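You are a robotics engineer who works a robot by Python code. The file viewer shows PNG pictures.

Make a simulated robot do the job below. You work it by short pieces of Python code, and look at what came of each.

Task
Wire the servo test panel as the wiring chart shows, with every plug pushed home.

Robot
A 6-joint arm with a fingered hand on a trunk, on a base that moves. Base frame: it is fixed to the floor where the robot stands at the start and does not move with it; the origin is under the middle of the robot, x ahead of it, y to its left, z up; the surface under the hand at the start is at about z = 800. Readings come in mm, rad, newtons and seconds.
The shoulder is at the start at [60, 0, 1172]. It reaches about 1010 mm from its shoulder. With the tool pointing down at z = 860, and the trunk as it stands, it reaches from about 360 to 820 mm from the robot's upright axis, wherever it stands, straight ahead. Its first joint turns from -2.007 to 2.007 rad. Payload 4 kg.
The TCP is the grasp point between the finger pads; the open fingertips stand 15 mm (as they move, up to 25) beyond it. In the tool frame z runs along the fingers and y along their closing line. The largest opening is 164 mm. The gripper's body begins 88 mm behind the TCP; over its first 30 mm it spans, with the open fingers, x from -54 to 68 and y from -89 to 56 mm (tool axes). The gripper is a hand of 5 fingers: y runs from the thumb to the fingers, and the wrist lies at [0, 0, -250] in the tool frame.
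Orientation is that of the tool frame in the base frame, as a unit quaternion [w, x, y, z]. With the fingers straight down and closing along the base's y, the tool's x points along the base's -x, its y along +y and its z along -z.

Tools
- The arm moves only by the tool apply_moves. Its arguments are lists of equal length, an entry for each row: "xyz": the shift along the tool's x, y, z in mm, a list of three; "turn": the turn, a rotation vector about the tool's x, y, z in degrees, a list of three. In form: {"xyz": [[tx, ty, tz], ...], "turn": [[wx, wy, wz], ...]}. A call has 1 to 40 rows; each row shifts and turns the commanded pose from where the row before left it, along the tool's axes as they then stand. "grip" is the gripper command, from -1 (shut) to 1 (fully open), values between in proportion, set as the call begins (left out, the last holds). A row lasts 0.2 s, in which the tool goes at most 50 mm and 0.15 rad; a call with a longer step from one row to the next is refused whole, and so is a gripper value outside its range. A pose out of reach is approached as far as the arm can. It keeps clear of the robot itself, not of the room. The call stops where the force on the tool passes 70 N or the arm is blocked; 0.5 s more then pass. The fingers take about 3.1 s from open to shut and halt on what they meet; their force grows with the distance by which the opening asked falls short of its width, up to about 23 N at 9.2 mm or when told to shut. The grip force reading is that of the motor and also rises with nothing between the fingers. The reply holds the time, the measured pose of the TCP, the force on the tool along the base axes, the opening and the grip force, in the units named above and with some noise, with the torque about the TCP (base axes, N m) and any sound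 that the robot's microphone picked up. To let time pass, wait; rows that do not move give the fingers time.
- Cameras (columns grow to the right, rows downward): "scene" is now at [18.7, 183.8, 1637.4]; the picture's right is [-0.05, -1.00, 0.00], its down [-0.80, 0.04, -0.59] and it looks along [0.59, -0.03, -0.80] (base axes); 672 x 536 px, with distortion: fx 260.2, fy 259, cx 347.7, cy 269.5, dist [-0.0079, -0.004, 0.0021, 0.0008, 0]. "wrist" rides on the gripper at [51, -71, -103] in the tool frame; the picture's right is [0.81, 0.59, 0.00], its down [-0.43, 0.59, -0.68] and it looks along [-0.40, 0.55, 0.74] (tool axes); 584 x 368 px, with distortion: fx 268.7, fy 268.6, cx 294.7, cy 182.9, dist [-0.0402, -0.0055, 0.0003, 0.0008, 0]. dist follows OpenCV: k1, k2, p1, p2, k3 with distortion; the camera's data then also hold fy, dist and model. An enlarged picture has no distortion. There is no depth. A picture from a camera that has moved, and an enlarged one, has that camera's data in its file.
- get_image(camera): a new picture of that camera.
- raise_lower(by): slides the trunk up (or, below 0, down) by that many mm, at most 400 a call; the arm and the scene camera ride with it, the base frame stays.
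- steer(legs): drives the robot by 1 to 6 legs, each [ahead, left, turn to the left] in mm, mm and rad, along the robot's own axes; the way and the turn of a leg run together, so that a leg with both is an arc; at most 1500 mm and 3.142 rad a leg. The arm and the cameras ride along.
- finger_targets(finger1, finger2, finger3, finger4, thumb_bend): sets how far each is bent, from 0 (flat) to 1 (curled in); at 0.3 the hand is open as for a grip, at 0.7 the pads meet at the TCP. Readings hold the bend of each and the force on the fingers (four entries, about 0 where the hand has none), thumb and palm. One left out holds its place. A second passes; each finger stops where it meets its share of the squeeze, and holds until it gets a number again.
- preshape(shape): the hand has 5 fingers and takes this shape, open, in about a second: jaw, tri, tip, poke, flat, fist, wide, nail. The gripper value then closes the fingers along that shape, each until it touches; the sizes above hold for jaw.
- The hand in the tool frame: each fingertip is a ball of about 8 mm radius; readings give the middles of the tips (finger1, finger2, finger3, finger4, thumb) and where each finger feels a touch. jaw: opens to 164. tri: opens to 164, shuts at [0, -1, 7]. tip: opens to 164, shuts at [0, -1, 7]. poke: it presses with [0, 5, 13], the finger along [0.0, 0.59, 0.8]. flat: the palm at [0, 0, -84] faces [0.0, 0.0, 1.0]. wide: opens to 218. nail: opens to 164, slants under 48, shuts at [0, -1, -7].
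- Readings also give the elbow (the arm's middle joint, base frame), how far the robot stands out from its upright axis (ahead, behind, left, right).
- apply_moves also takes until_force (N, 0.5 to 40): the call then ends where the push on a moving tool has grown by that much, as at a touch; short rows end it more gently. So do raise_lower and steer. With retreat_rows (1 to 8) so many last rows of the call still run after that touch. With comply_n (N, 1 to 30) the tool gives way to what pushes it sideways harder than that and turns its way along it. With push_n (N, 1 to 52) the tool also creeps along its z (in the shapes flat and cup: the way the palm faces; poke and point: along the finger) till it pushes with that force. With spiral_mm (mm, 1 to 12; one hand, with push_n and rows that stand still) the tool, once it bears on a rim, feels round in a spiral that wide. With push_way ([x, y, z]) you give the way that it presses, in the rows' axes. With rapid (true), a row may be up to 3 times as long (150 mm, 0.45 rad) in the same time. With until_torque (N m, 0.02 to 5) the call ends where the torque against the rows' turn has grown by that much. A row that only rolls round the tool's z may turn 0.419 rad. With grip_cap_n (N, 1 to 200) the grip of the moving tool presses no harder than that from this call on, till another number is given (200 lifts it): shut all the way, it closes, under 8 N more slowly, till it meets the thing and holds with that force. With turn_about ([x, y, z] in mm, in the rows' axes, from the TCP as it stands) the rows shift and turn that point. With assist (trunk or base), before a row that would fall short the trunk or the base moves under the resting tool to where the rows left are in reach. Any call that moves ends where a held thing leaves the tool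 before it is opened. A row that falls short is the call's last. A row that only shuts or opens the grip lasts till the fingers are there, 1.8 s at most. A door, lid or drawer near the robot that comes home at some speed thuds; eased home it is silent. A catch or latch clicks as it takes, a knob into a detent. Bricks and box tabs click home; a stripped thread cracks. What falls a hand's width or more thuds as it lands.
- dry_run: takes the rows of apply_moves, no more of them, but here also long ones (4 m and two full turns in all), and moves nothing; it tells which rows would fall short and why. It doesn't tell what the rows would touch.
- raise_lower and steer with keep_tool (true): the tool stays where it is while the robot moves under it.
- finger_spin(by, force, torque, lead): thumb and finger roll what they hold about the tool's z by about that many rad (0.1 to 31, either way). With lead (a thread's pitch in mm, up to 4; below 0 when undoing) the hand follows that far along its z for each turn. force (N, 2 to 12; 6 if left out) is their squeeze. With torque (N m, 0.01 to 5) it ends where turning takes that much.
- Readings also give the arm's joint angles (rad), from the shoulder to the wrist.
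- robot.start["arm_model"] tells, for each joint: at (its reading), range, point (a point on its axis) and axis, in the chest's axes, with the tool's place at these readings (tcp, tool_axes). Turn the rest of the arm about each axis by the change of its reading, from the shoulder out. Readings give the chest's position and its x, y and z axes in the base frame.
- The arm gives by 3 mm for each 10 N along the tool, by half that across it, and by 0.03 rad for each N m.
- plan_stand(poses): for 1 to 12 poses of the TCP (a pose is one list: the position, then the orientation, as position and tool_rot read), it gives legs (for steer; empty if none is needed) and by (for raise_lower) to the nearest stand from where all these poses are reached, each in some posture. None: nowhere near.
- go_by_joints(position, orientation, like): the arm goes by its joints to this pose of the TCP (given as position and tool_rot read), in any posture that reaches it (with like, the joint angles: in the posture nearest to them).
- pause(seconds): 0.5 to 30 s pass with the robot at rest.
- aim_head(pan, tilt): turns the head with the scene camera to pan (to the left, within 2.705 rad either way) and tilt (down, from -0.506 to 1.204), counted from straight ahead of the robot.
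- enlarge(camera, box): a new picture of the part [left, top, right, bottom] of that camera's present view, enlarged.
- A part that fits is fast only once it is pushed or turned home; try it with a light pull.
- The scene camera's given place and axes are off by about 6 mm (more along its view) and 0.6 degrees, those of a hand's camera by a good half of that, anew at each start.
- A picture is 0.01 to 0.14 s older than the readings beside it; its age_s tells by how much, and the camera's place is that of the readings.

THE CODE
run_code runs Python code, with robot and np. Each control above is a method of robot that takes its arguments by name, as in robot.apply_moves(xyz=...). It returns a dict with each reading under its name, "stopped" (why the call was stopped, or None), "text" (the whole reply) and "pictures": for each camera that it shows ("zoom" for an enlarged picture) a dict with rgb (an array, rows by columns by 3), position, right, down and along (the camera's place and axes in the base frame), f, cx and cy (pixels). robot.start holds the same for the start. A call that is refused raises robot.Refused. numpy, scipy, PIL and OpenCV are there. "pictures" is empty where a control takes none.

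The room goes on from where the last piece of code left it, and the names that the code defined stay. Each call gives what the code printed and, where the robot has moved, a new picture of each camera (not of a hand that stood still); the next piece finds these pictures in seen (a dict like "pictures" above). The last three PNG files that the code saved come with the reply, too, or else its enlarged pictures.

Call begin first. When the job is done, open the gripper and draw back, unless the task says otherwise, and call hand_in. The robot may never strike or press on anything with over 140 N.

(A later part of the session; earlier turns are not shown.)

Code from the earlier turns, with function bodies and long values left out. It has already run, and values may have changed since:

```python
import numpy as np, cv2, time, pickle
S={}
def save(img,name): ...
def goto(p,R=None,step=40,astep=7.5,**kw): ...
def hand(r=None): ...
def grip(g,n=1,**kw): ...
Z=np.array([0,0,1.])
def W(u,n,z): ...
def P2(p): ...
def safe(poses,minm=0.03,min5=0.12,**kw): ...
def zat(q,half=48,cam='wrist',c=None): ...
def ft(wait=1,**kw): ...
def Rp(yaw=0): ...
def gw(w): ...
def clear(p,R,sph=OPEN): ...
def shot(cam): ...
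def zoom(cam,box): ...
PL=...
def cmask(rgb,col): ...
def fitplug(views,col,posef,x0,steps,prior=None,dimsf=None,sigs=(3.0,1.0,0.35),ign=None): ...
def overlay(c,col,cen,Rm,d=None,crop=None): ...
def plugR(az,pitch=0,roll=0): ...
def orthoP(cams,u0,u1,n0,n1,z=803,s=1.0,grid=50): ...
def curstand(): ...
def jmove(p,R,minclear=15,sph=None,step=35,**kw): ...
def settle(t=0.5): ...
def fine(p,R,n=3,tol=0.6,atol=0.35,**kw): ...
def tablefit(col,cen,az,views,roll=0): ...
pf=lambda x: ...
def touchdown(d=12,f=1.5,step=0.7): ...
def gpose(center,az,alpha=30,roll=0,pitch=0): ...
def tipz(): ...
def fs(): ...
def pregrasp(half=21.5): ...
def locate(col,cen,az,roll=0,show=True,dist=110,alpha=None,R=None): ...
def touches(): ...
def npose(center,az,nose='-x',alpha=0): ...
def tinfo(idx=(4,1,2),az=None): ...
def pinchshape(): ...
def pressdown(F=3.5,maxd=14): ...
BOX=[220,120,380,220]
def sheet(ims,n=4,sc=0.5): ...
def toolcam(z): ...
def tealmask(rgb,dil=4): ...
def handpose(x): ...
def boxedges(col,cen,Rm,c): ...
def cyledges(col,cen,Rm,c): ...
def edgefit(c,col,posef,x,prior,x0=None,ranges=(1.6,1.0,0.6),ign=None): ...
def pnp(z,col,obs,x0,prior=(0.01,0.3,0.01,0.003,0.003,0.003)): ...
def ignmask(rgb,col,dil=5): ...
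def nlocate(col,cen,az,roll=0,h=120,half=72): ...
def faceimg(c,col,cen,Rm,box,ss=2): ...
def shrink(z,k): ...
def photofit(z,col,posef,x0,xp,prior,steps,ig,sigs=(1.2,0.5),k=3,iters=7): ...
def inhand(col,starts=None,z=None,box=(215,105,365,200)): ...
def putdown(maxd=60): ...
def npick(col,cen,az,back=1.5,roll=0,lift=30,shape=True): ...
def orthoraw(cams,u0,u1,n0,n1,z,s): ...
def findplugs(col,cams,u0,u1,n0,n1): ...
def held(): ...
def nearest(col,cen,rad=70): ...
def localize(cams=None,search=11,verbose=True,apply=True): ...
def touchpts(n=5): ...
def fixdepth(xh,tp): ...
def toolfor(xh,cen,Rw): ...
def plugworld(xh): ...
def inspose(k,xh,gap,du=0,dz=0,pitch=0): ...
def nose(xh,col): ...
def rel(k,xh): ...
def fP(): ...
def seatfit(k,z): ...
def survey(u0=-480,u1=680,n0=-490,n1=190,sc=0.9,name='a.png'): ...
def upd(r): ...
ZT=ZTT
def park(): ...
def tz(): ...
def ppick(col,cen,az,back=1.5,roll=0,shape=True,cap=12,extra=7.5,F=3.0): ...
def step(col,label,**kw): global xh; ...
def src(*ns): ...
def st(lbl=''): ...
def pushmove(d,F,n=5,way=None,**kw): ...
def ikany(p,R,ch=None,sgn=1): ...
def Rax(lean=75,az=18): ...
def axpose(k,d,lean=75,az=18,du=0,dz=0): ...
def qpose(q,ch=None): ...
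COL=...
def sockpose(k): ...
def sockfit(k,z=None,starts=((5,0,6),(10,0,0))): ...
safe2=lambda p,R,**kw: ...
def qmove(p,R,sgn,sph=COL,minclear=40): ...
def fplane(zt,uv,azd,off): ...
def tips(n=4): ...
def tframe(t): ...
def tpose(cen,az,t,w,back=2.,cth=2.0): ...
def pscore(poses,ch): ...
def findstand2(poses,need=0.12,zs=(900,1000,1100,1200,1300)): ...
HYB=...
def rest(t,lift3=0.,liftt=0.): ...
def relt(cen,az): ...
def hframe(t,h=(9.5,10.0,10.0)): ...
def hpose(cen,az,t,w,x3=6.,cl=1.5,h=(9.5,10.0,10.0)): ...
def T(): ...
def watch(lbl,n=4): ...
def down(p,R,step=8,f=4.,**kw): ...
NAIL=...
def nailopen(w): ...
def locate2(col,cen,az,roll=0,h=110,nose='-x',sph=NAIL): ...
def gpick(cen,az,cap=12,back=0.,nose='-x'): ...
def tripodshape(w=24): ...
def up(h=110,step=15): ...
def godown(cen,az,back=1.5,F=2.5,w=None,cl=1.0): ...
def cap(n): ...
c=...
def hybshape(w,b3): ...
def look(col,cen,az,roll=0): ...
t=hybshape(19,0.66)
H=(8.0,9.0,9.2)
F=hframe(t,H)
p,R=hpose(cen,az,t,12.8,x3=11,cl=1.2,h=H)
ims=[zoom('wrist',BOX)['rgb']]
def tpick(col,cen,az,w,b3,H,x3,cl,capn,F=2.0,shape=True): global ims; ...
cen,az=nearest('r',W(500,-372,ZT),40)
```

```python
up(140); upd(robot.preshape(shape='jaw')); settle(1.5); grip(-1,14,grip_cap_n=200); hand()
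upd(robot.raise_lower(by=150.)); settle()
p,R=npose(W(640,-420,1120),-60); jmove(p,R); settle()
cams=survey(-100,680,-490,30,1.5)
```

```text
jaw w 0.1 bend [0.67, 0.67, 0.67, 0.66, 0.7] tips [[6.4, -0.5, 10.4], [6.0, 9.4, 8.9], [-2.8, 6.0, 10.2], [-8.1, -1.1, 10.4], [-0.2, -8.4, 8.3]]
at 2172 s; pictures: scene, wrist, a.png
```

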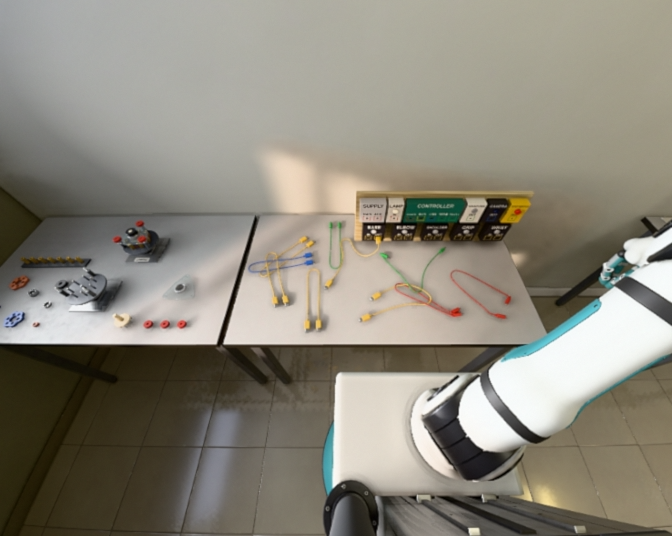

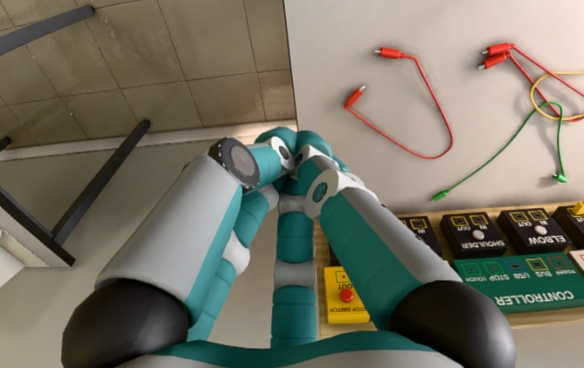

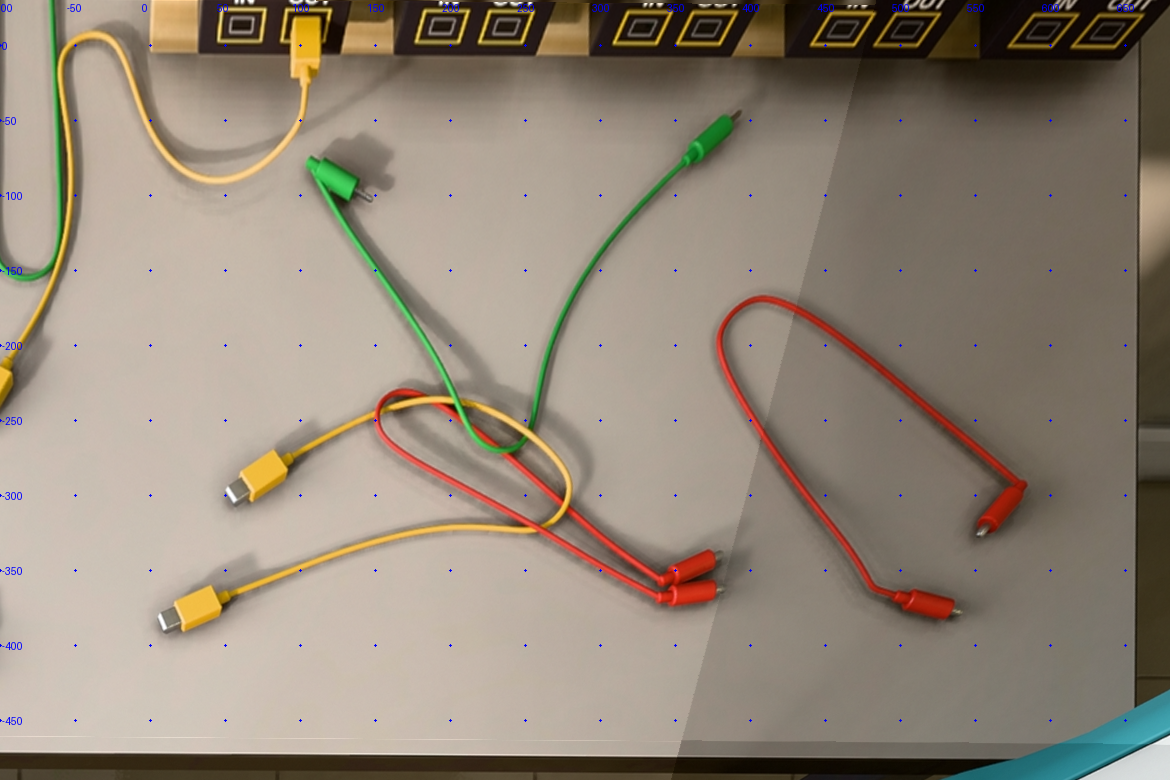

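```python
nailopen(20)
upd(robot.raise_lower(by=-80.)); settle()
p,R=npose(W(230,-230,ZT+190),0); jmove(p,R,sph=NAIL); settle(0.8); print(localize())
c1=shot('wrist'); z1=zat(W(120,-105,ZT+10),70,c=c1); z2=zat(W(220,-270,ZT),110,c=c1); save(z1['rgb'],'a.png'); save(z2['rgb'],'b.png')
```

```text
loc ['MAIN', 'AUX', 'USB', 'SH_OUT'] du,dn,dz,dth [ 0.077  0.219  0.257 -0.005] sd [0.14 0.28 0.19] res 1.0
[ 0.077  0.219  0.257 -0.005]
at 2191 s; pictures: scene, wrist, a.png, b.png
```

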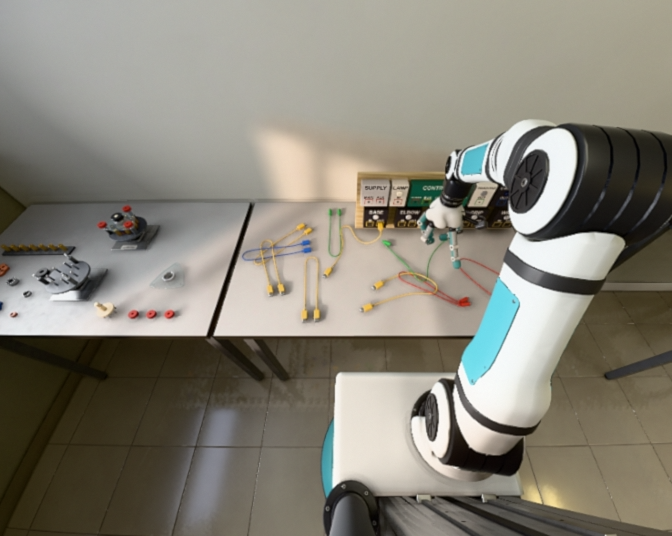

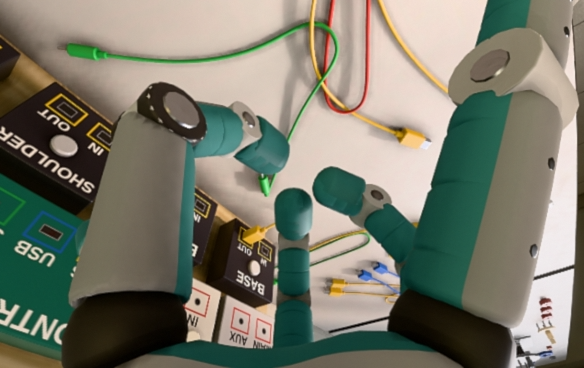

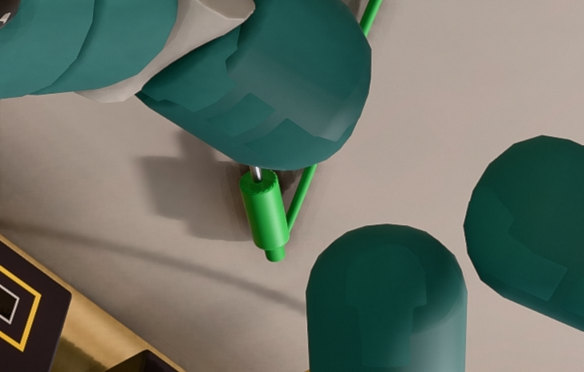

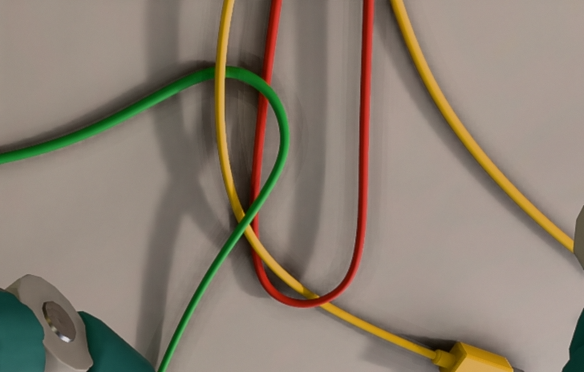

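```python
def cordpts(c,col,u0,u1,n0,n1,z):
    s=1.5; M=cmask(orthoraw([c],u0,u1,n0,n1,z,s),col)>0.5; ys,xs=np.nonzero(M); return np.c_[u0+(xs+.5)/s,n1-(ys+.5)/s]
p,R=npose(W(230,-200,ZT+170),0); jmove(p,R,sph=NAIL) if False else None
p,R=npose(W(150,-200,ZT+170),-50); jmove(p,R,sph=NAIL); settle(0.8); c2=shot('wrist')
ims=[orthoP([c],60,300,-300,-50,ZT+12,2.0,grid=25) for c in (c1,c2)]+[orthoP(S['survey'],60,300,-300,-50,ZT+12,2.0,grid=25)]
save(np.hstack(ims),'a.png')
```

```text
at 2194 s; pictures: scene, wrist, a.png
```

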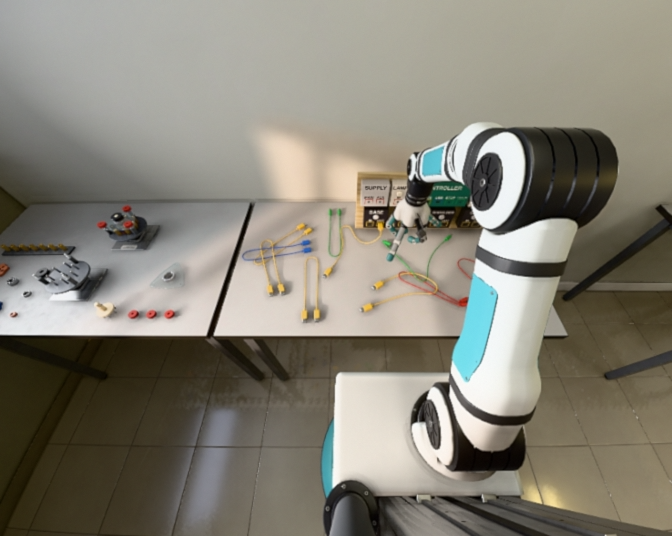

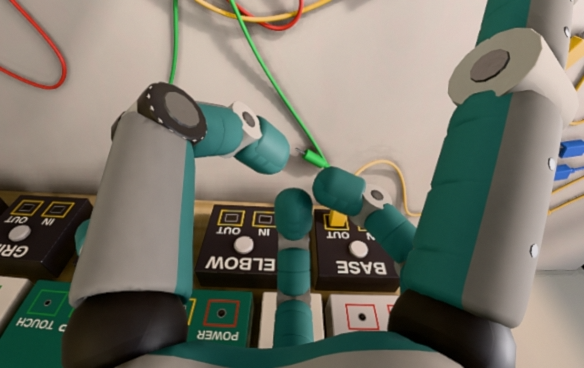

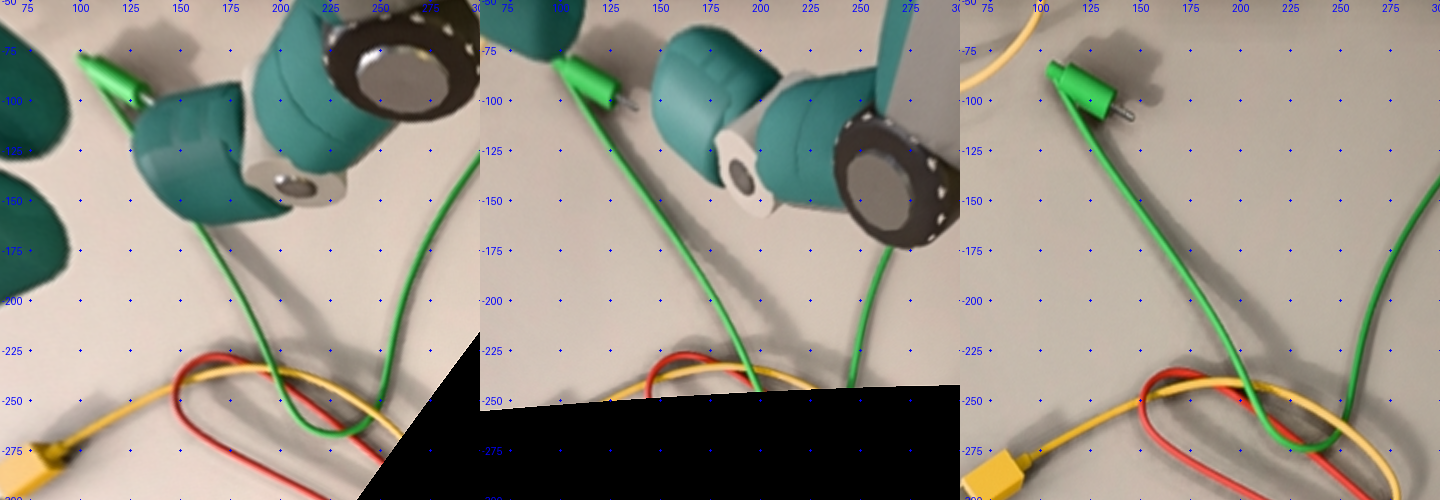

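```python
def jawopen(w):
    if S['p'][2]<ZT+100: raise Exception('too low to reshape')
    upd(robot.preshape(shape='jaw')); settle(1.5); grip(gw(w),14,grip_cap_n=200); settle()
def cpose(u,n,h,az):
    R=Rp(az); return W(u,n,ZT+h+7)-R[:,1]*4,R     # tips' middles h over the table, cord along tool x
def cordgrab(u,n,az,w=26,capn=10):
    p,R=cpose(u,n,90,az); jmove(p,R,sph=COL); settle()
    p,R=cpose(u,n,35,az); safe([(p,R)]); r=goto(p-Z*30,R,step=4,until_force=1.5); settle()
    print('tips over table',((S['p']+np.array(S['r']['fingertips'])@S['R'].T)[:,2]-ZT).round(1),fP())
    im=zoom('wrist',[200,80,400,206])['rgb']
    grip(-1,8,grip_cap_n=capn); settle(); print(S['r']['width'],S['r']['finger forces']); return im
jawopen(26); ims=[cordgrab(152,-155,-147)]; up(35,8); ims.append(shot('wrist')['rgb']); print(S['r']['finger forces']); sheet(ims,2,1.0)
```

```text
tips over table [ 9.2  9.  11.2  8.6 10. ] [-0.1  0.6  0.5]
0.2 [0.0, 0.1, 0.0, 0.0, 0.0, 0.0]
[0.0, 0.0, 0.1, 0.0, 0.0, 0.0]
at 2215 s; pictures: scene, wrist, a.png
```

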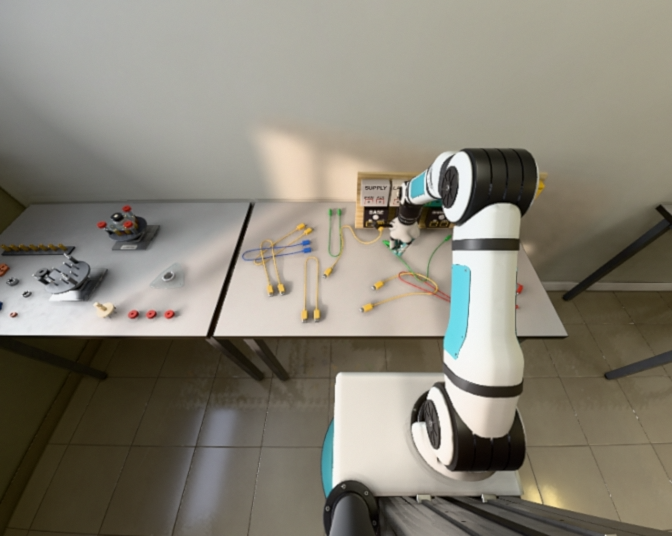

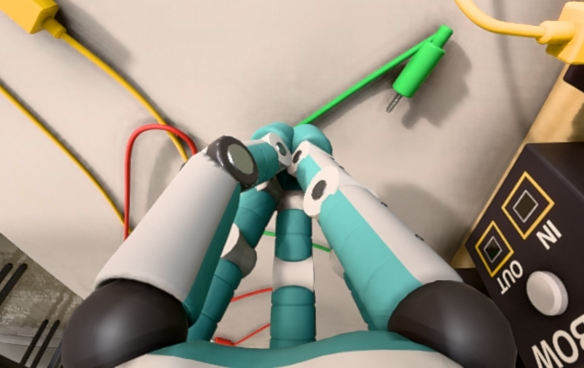

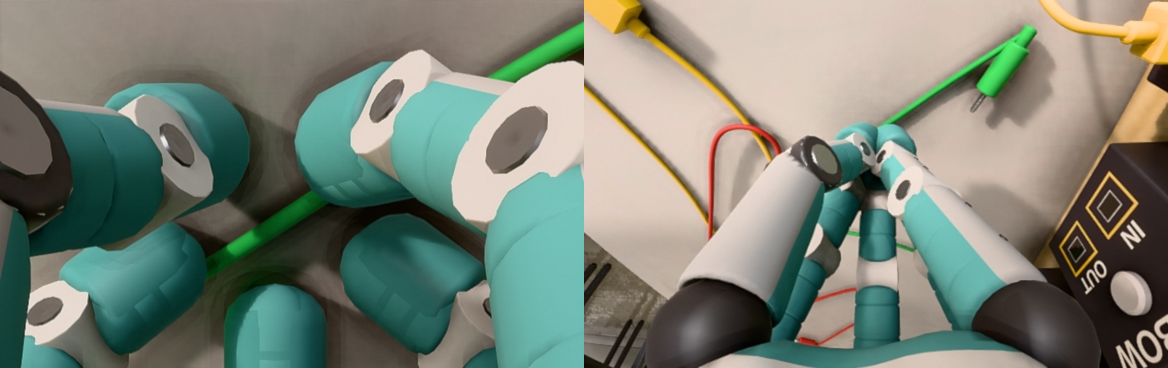

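```python
def drag(path,az,F=3.0,h0=60):
    R=Rp(az); u,n=path[0]; p=W(u,n,ZT+h0+10); jmove(p,R,sph=COL); settle()
    r=goto(W(u,n,ZT+19),R,step=8,until_force=2); 
    if not r['stopped']: r=goto(W(u,n,ZT+12),R,step=1.5,until_force=1.5)
    settle(); print('touch at',(S['p'][2]-ZT).round(1),fP())
    for u,n in path[1:]:
        d=W(u,n,0)-S['p']; d[2]=0; k=int(np.linalg.norm(d)/6)+1
        r=pushmove(d,F,k,way=-Z)
        if r['stopped']: print(r['stopped']); break
    up(h0,10)
drag([(140,-135),(110,-190)],-147)
drag([(318,-108),(335,-200)],-135)
p,R=npose(W(230,-300,ZT+200),-60); jmove(p,R); settle(0.8); c=shot('wrist'); save(orthoP([shot('scene'),c],0,500,-400,-30,ZT+6,2.0),'a.png')
```

```text
touch at 22.0 [-0.1  0.5 -0.4]
Traceback (most recent call last):
  File "code172", line 12, in <module>
    drag([(318,-108),(335,-200)],-135)
    ~~~~^^^^^^^^^^^^^^^^^^^^^^^^^^^^^^
  File "code172", line 2, in drag
    R=Rp(az); u,n=path[0]; p=W(u,n,ZT+h0+10); jmove(p,R,sph=COL); settle()
                                              ~~~~~^^^^^^^^^^^^^
  File "code45", line 24, in jmove
    if cl<minclear: raise Exception(f'clearance {cl}')
                    ^^^^^^^^^^^^^^^^^^^^^^^^^^^^^^^^^^
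Exception: clearance -8.304148893553545
at 2226 s; pictures: scene, wrist
```

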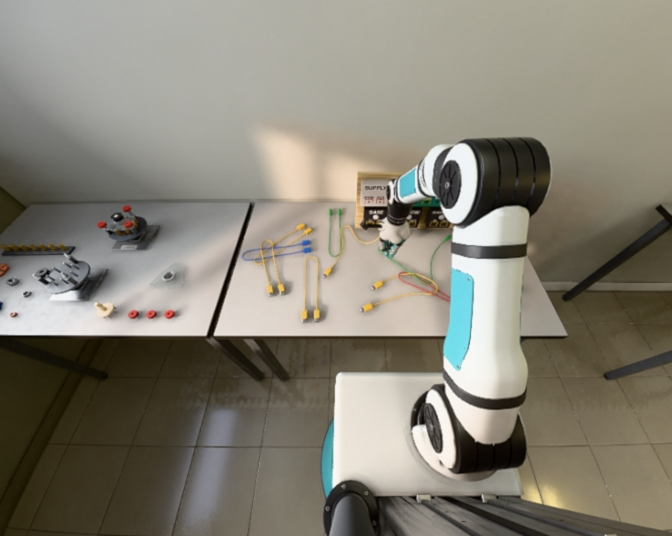

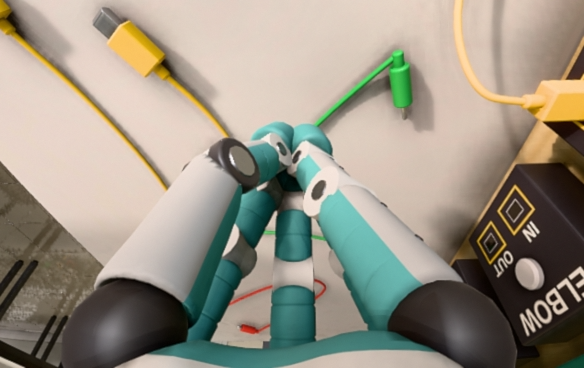

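```python
p,R=npose(W(250,-200,ZT+90),-45); jmove(p,R,sph=COL)
drag([(308,-125),(335,-215)],-45)
p,R=npose(W(230,-300,ZT+200),-60); jmove(p,R); settle(0.8); c=shot('wrist'); save(orthoP([c],0,500,-400,-30,ZT+6,2.0),'a.png')
print(findplugs('g',[c],0,500,-400,-60))
```

```text
Traceback (most recent call last):
  File "code173", line 2, in <module>
    drag([(308,-125),(335,-215)],-45)
    ~~~~^^^^^^^^^^^^^^^^^^^^^^^^^^^^^
  File "code172", line 2, in drag
    R=Rp(az); u,n=path[0]; p=W(u,n,ZT+h0+10); jmove(p,R,sph=COL); settle()
                                              ~~~~~^^^^^^^^^^^^^
  File "code45", line 24, in jmove
    if cl<minclear: raise Exception(f'clearance {cl}')
                    ^^^^^^^^^^^^^^^^^^^^^^^^^^^^^^^^^^
Exception: clearance 8.677916866212371
at 2232 s; pictures: scene, wrist
```

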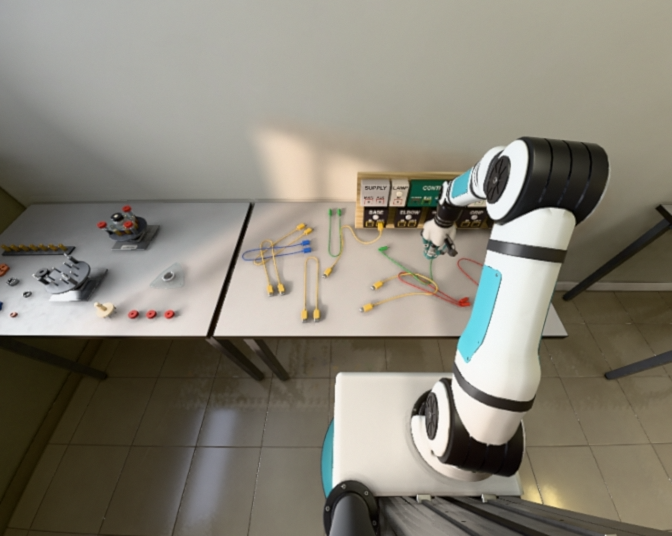

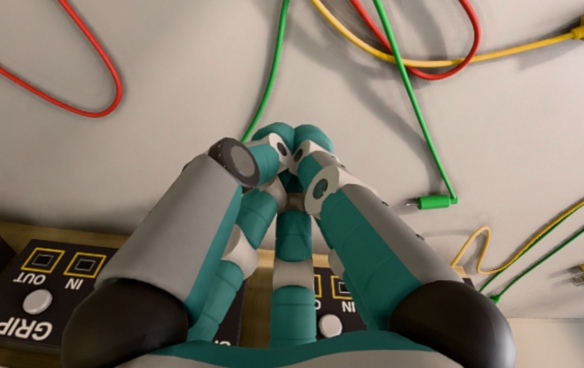

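```python
drag([(292,-141),(325,-225)],-45)
p,R=npose(W(230,-300,ZT+200),-60); jmove(p,R); settle(0.8); c=shot('wrist'); save(orthoP([c],0,500,-400,-30,ZT+6,2.0),'a.png')
print(findplugs('g',[c],0,500,-400,-60))
```

```text
touch at 22.7 [ 0.1  0.4 -0.3]
[(98.8, -120.2, -78.0, 6.9)]
at 2247 s; pictures: scene, wrist, a.png
```

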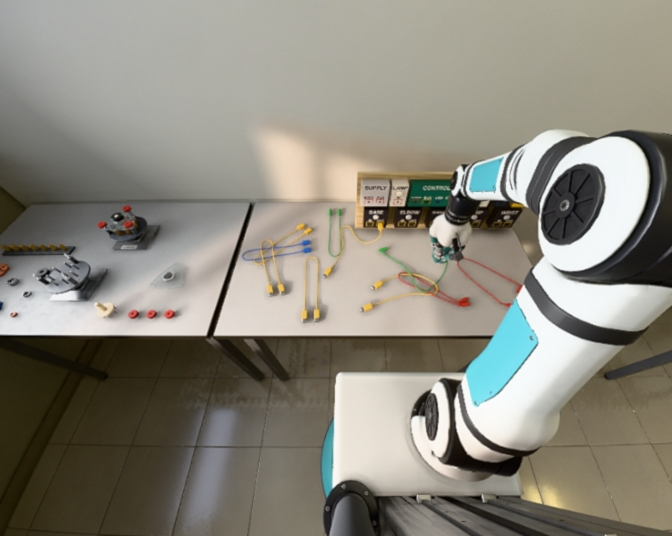

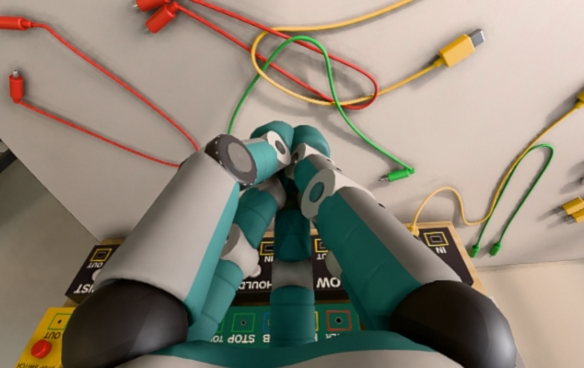

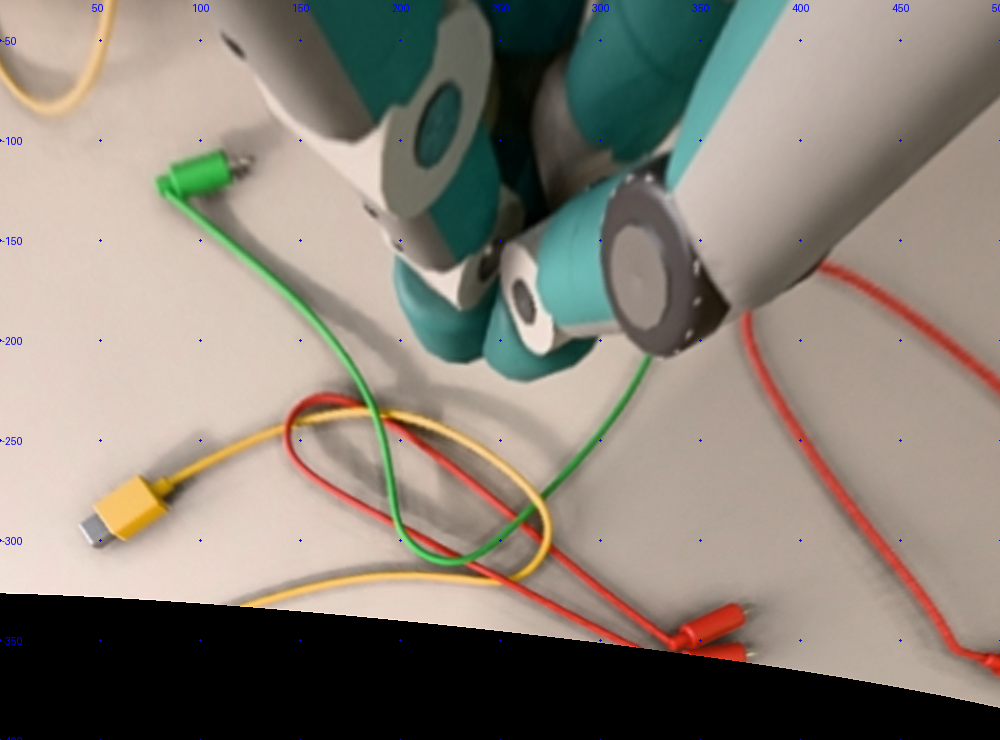

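```python
drag([(112,-148),(85,-210)],-45)
up(60); nailopen(20.5)
p,R=npose(W(230,-270,ZT+230),-60); jmove(p,R,sph=NAIL); settle(0.8); c=shot('wrist'); s=shot('scene')
p,R=npose(W(380,-230,ZT+200),-60); jmove(p,R,sph=NAIL); settle(0.8); c2=shot('wrist')
save(np.hstack([orthoP([c],0,450,-400,-30,ZT+6,1.4),orthoP([c2],150,600,-400,-30,ZT+6,1.4)]),'a.png')
print(findplugs('g',[c],0,500,-400,-60),findplugs('g',[c2],0,500,-400,-60))
```

```text
touch at 21.9 [-0.1  2.7 -0.7]
[(353.7, -107.8, -27.0, 6.0), (66.9, -166.9, -33.0, 8.3)] [(352.5, -111.5, -27.0, 21.8)]
at 2276 s; pictures: scene, wrist, a.png
```

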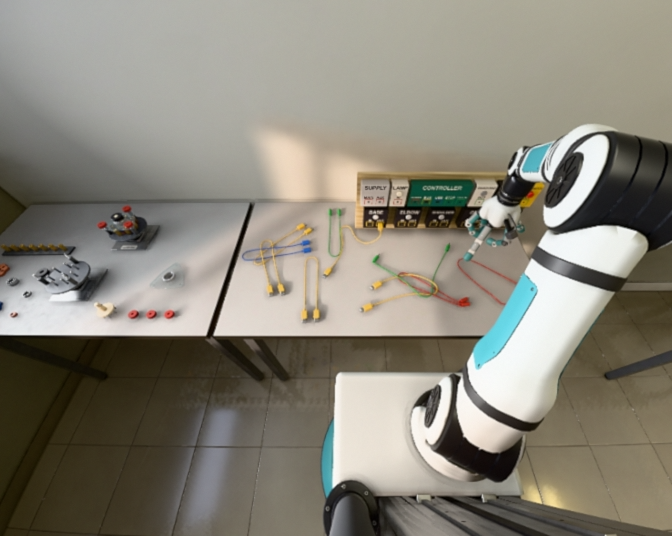

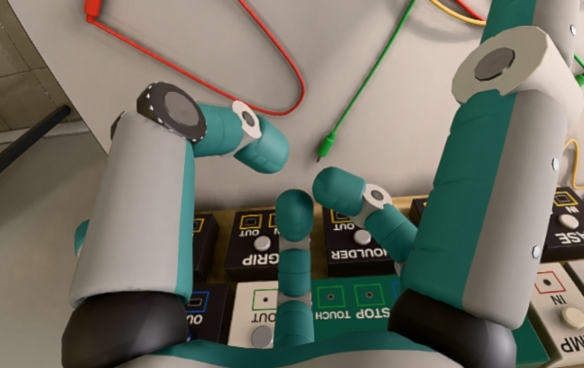

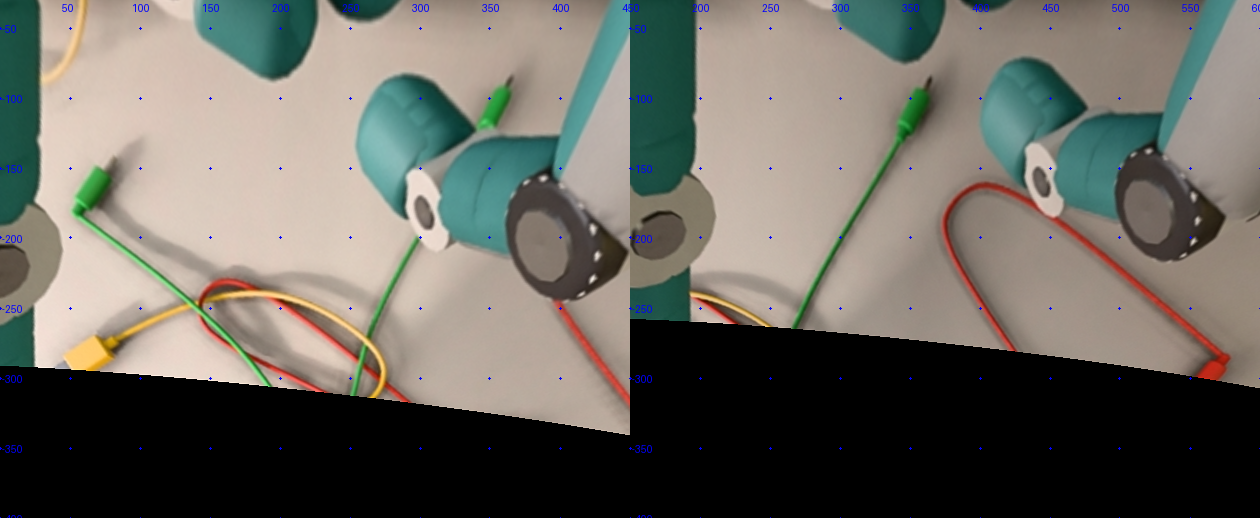

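```python
p,R=npose(W(150,-230,ZT+150),-33); jmove(p,R,sph=NAIL)
cen=W(67,-167,ZT+6.4); az=-33
p,R=npose(np.r_[cen[:2],ZT+110],az); print(clear(p,R,NAIL),clear(p-Z*100,R,NAIL)); jmove(p,R,sph=NAIL,minclear=3); settle(0.8)
z=zat(cen,72); x,cost,(c_,Rm)=tablefit('g',cen,az,[z]); print(x,cost); ims=[overlay(z,'g',c_,Rm)]
pf=lambda x:(W(x[0],x[1],ZT+6.4+14*np.sin(np.radians(abs(x[3])))),plugR(x[2],-abs(x[3])))
x4,cost=fitplug([z],'g',pf,np.r_[x,8],[.25,.25,1,1],sigs=(3,1.5,0.7,0.35)); print(x4,cost); ims.append(overlay(z,'g',*pf(x4)))
sheet(ims,2,1.0)
```

```text
31.292592047693063 0.7000000000000455
[  66.345 -166.836  -34.292] 11.073152342692032
[  66.299 -166.765  -34.003   -0.068] 10.880419854392235
at 2281 s; pictures: scene, wrist, a.png
```

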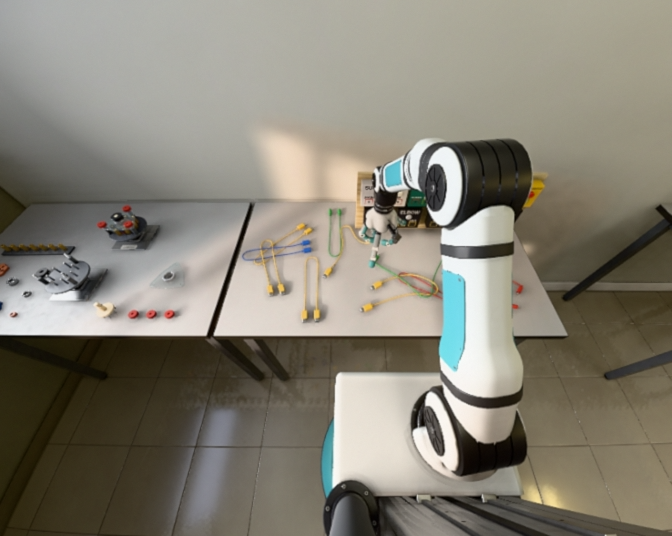

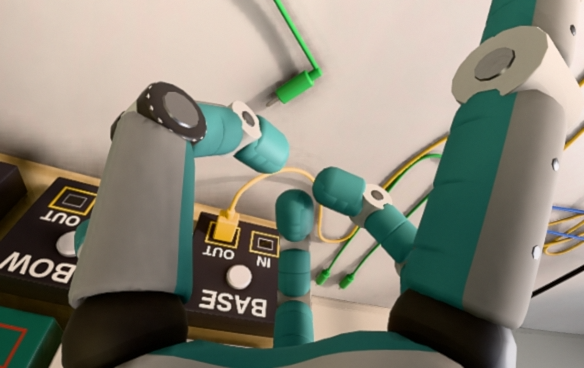

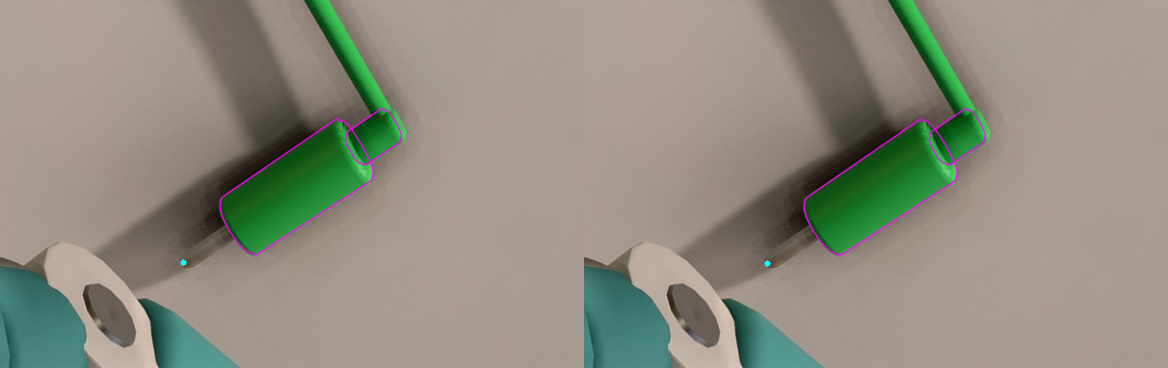

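```python
cen,az=c_,x[2]
print(gpick(cen,az,cap=16))
p,R=npose(W(70,-230,ZT+120),-33); safe([(p,R)],step=15)
p,R=npose(W(100,-330,ZT+240),-33); safe([(p,R)],step=15); settle(); print(tinfo(),fP())
c=shot('scene'); save(zat(W(200,-280,ZT+60),80,'scene',c)['rgb'],'a.png')
```

```text
[0.1 0.2 0.1] 4:[0.2, -17.5, -7.7] z807.7 f1.0 d[0.1, -0.1, 7.0] | 1:[9.9, 14.7, -8.0] z808.0 f0.9 d[-0.3, -0.4, 8.0] | 2:[-10.8, 14.8, -7.9] z807.9 f0.1 dNone
4:[-0.9, -12.8, -7.9] z832.1 f12.9 d[0.2, 4.8, 0.1] | 1:[6.6, 10.6, -9.4] z833.6 f7.0 d[-0.2, -5.9, 0.5] | 2:[-8.1, 10.8, -8.3] z832.5 f6.2 d[-0.4, -6.5, -0.6]
True
4:[-0.9, -12.8, -7.9] z1043.3 f15.2 d[1.4, 5.2, -0.7] | 1:[8.7, 10.0, -8.8] z1044.2 f8.9 d[-1.8, -5.6, -0.1] | 2:[-8.6, 10.9, -9.4] z1044.8 f6.7 d[0.3, -6.4, 1.4] [-0.4 -0.4 -0.1]
at 2298 s; pictures: scene, wrist, a.png
```

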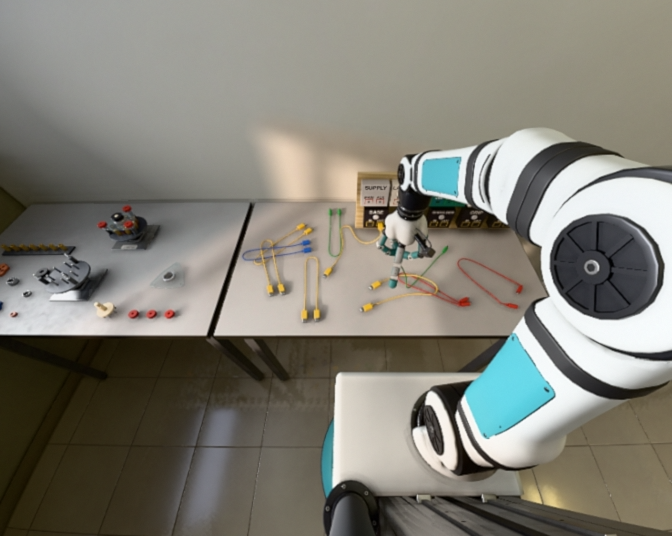

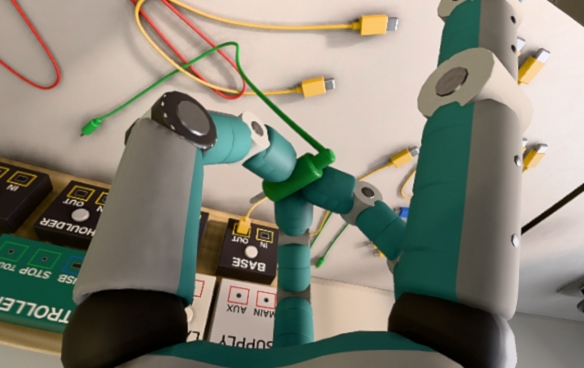

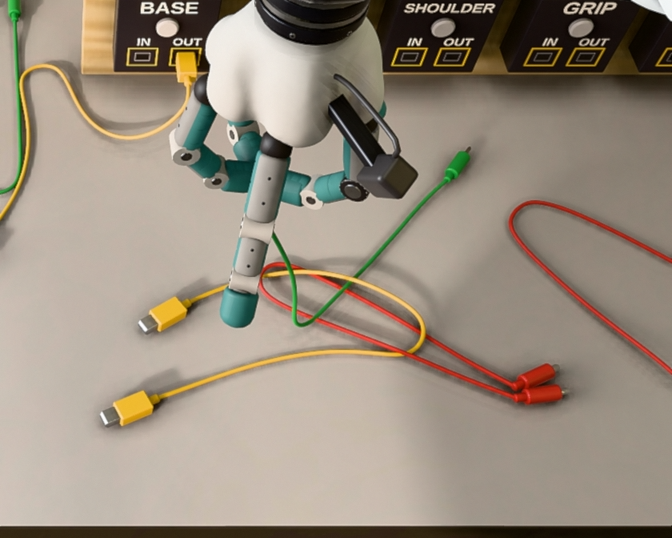

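```python
ims=[]
for k in range(3):
    r=upd(robot.raise_lower(by=105.,until_force=3)); settle(); print(r['stopped'],P2(S['p']),fP(),held())
    c=shot('scene'); ims.append(zat(W(170,-290,ZT+60),75,'scene',c)['rgb'])
    if r['stopped']: break
save(np.hstack([cv2.resize(i,(448,358),interpolation=cv2.INTER_AREA) for i in ims]),'a.png')
```

```text
None [ 100.07  -328.858 1137.5  ] [ 0.2 -0.5  0.2] True
None [ 102.112 -327.221 1242.8  ] [-0.1 -0.5  0.2] True
None [  99.814 -328.52  1348.3  ] [ 0.2 -0.4 -0.4] True
at 2324 s; pictures: scene, wrist, a.png
```

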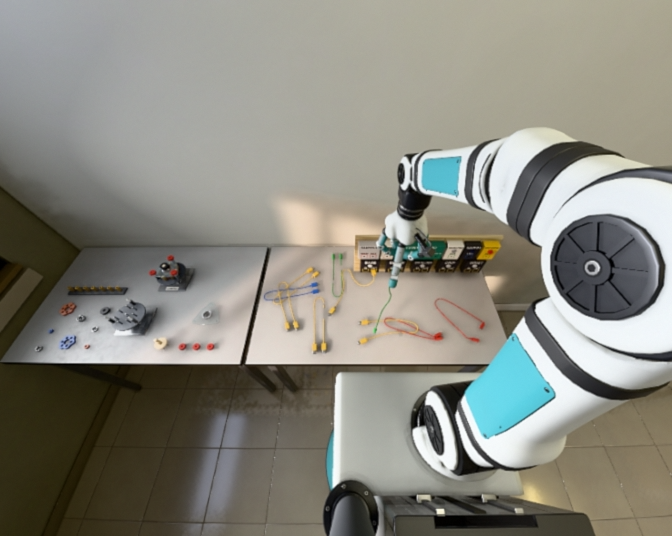

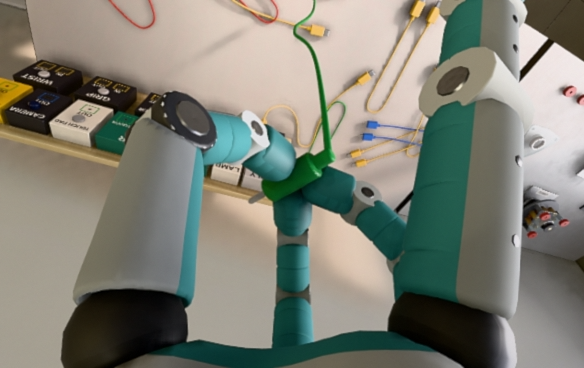

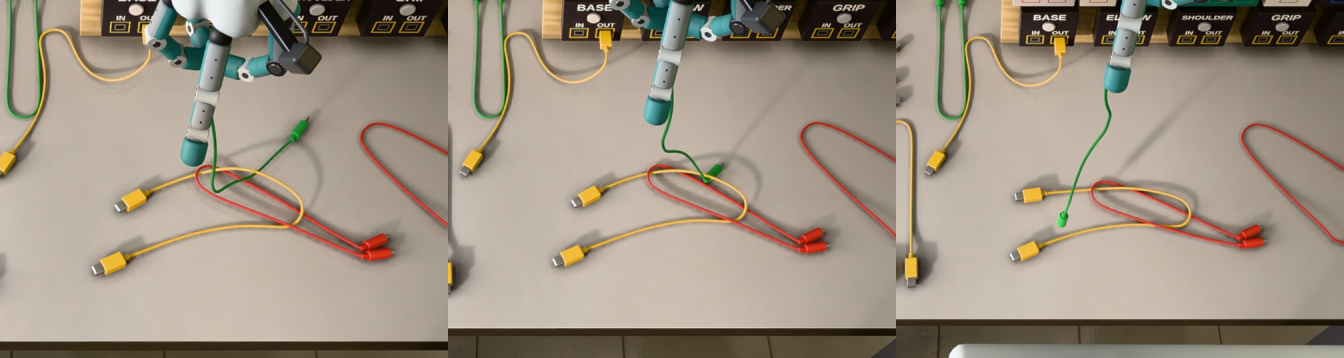

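```python
def lay(u0,n0,u1,n1,az,hend=30,ztr=1120,stepl=40):
    """hanging cable: from above (u0,n0) descend while moving to (u1,n1)"""
    p,R=npose(W(u0,n0,0),az); p[2]=S['p'][2]; jmove(p,R,sph=NAIL,step=15); settle(1.5)
    h0=S['p'][2]-ZT; k=int((h0-hend)/stepl)+1
    for i in range(1,k+1):
        s=i/k; h=h0+(hend-h0)*s; s2=max(0,(s-0.06)/0.94); dz=ZT+h-S['p'][2]
        p,R=npose(W(u0+(u1-u0)*s2,n0+(n1-n0)*s2,ZT+h),az)
        if curstand()[3]+dz>ztr:
            safe([(np.r_[p[:2],S['p'][2]],R)],step=15); upd(robot.raise_lower(by=float(p[2]-S['p'][2])))
        else: safe([(p,R)],step=15)
    settle()
def gput(w=24):
    r=goto(S['p']-Z*45,step=3,until_force=2.0); print('put at',(S['p'][2]-ZT).round(1),fP())
    if not r['stopped']: raise Exception('no touch')
    grip(gw(w),8,grip_cap_n=200); up(100)
lay(110,-405,530,-412,-75)
c=shot('scene'); save(orthoP([c,shot('wrist')],-50,660,-490,-200,ZT+6,1.5),'a.png'); print(P2(S['p']),curstand())
```

```text
[ 530.517 -411.591  822.6  ] (np.float64(154.86079795583368), np.float64(-796.4603932279524), np.float64(0.0015233495870309033), 1111.5)
at 2355 s; pictures: scene, wrist, a.png
```

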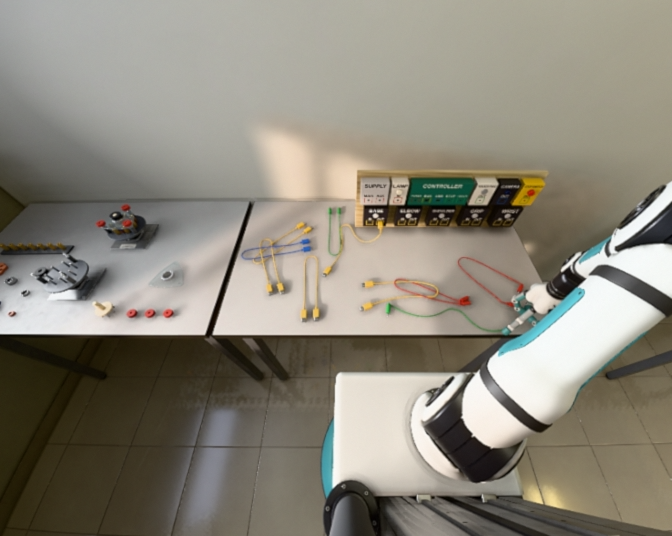

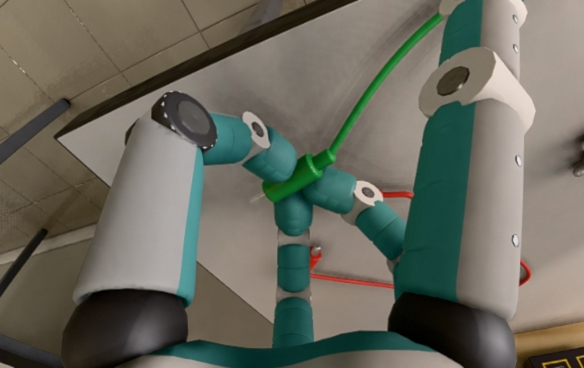

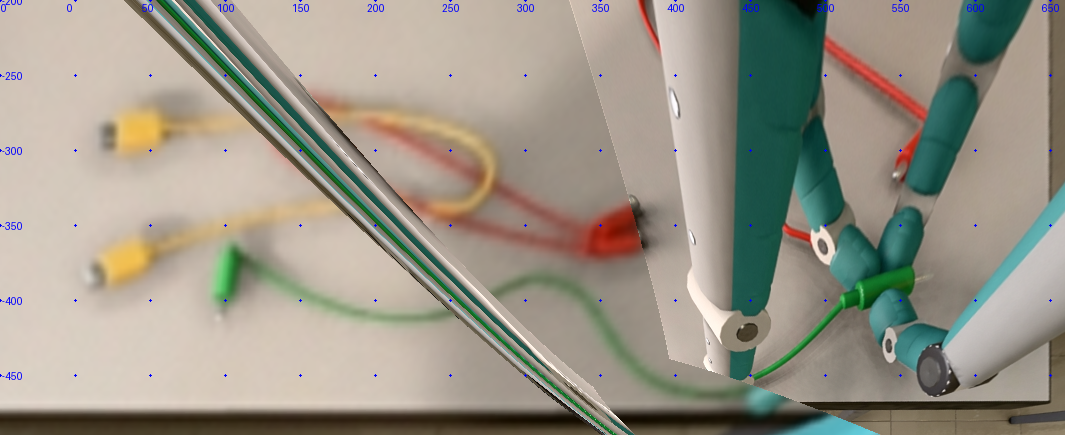

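```python
p,R=npose(W(585,-398,ZT+28),-80); safe([(S['p']+Z*8,S['R']),(p,R)],step=10); settle(); gput()
upd(robot.raise_lower(by=80.)); p,R=npose(W(660,-420,1120),-60); jmove(p,R,sph=NAIL); settle()
cams=survey(-460,680,-490,160,1.05)
```

```text
put at 6.8 [ 0.6  1.  -0.1]
at 2372 s; pictures: scene, wrist, a.png
```

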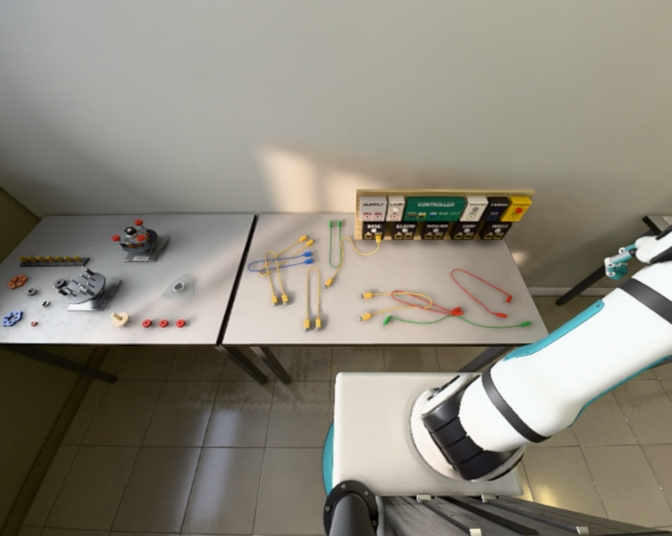

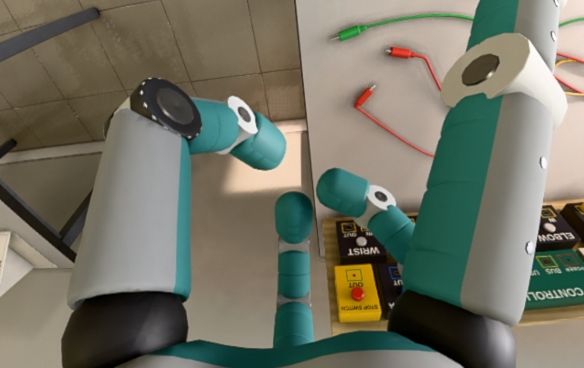

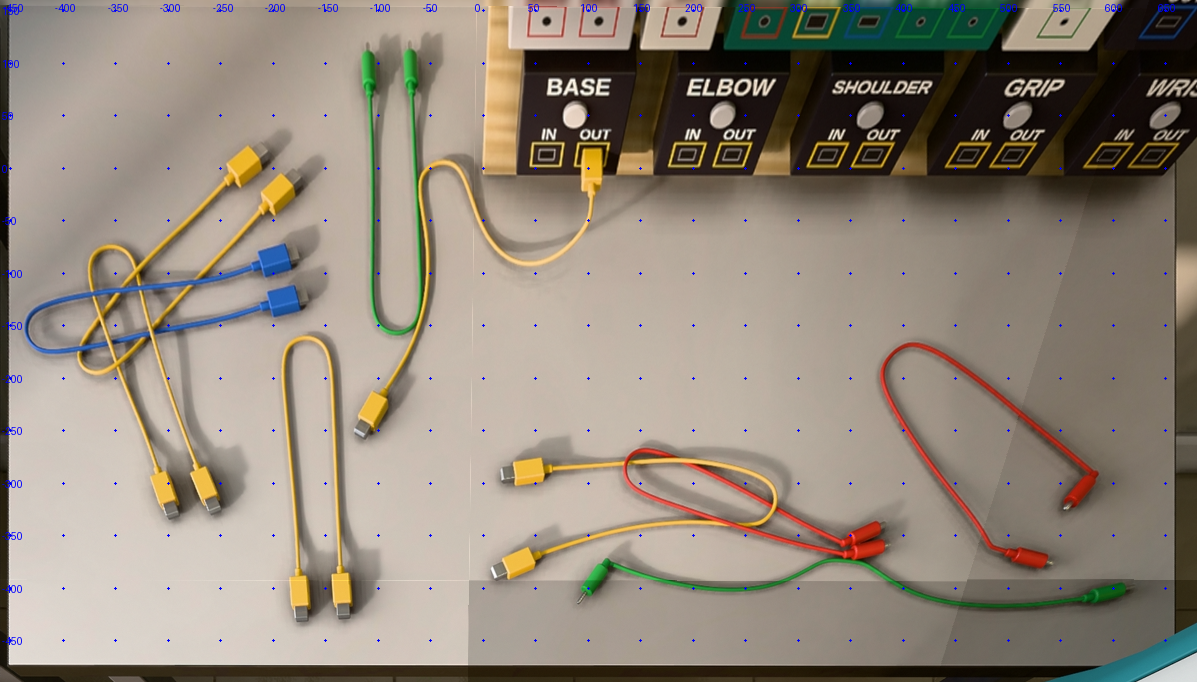

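```python
upd(robot.raise_lower(by=-80.)); settle(); nailopen(24.5)
cen=W(-175,-403,ZT+6.5); az=180
p,R=npose(np.r_[cen[:2],ZT+10],az); print(findstand2([(p,R),(p+Z*110,R)]),curstand())
p,R=npose(W(200,-300,ZT+200),-110); jmove(p,R,sph=NAIL)
cen,az=locate2('y',cen,az); save(S['ov'],'a.png')
```

```text
((np.float64(154.86079795583368), np.float64(-796.4603932279524), 0, 1111.9), np.float64(0.22747289822128353), [array([-0.785,  0.598,  0.   ,  2.018, -0.   ,  0.527,  2.356]), array([-0.785,  0.361,  0.   ,  2.022, -0.   ,  0.76 ,  2.356])]) (np.float64(154.86079795583368), np.float64(-796.4603932279524), np.float64(0.0015233495870309033), 1111.9)
table pose [-177.6 -401.5  187.9] 94.7
Traceback (most recent call last):
  File "code181", line 5, in <module>
    cen,az=locate2('y',cen,az); save(S['ov'],'a.png')
           ~~~~~~~^^^^^^^^^^^^
  File "code151", line 23, in locate2
    if not 0.3<cost<40 or np.linalg.norm(cen-c0)>22: raise Exception('bad fit')
                                                     ^^^^^^^^^^^^^^^^^^^^^^^^^^
Exception: bad fit
at 2391 s; pictures: scene, wrist, 2626_zoom.png
```

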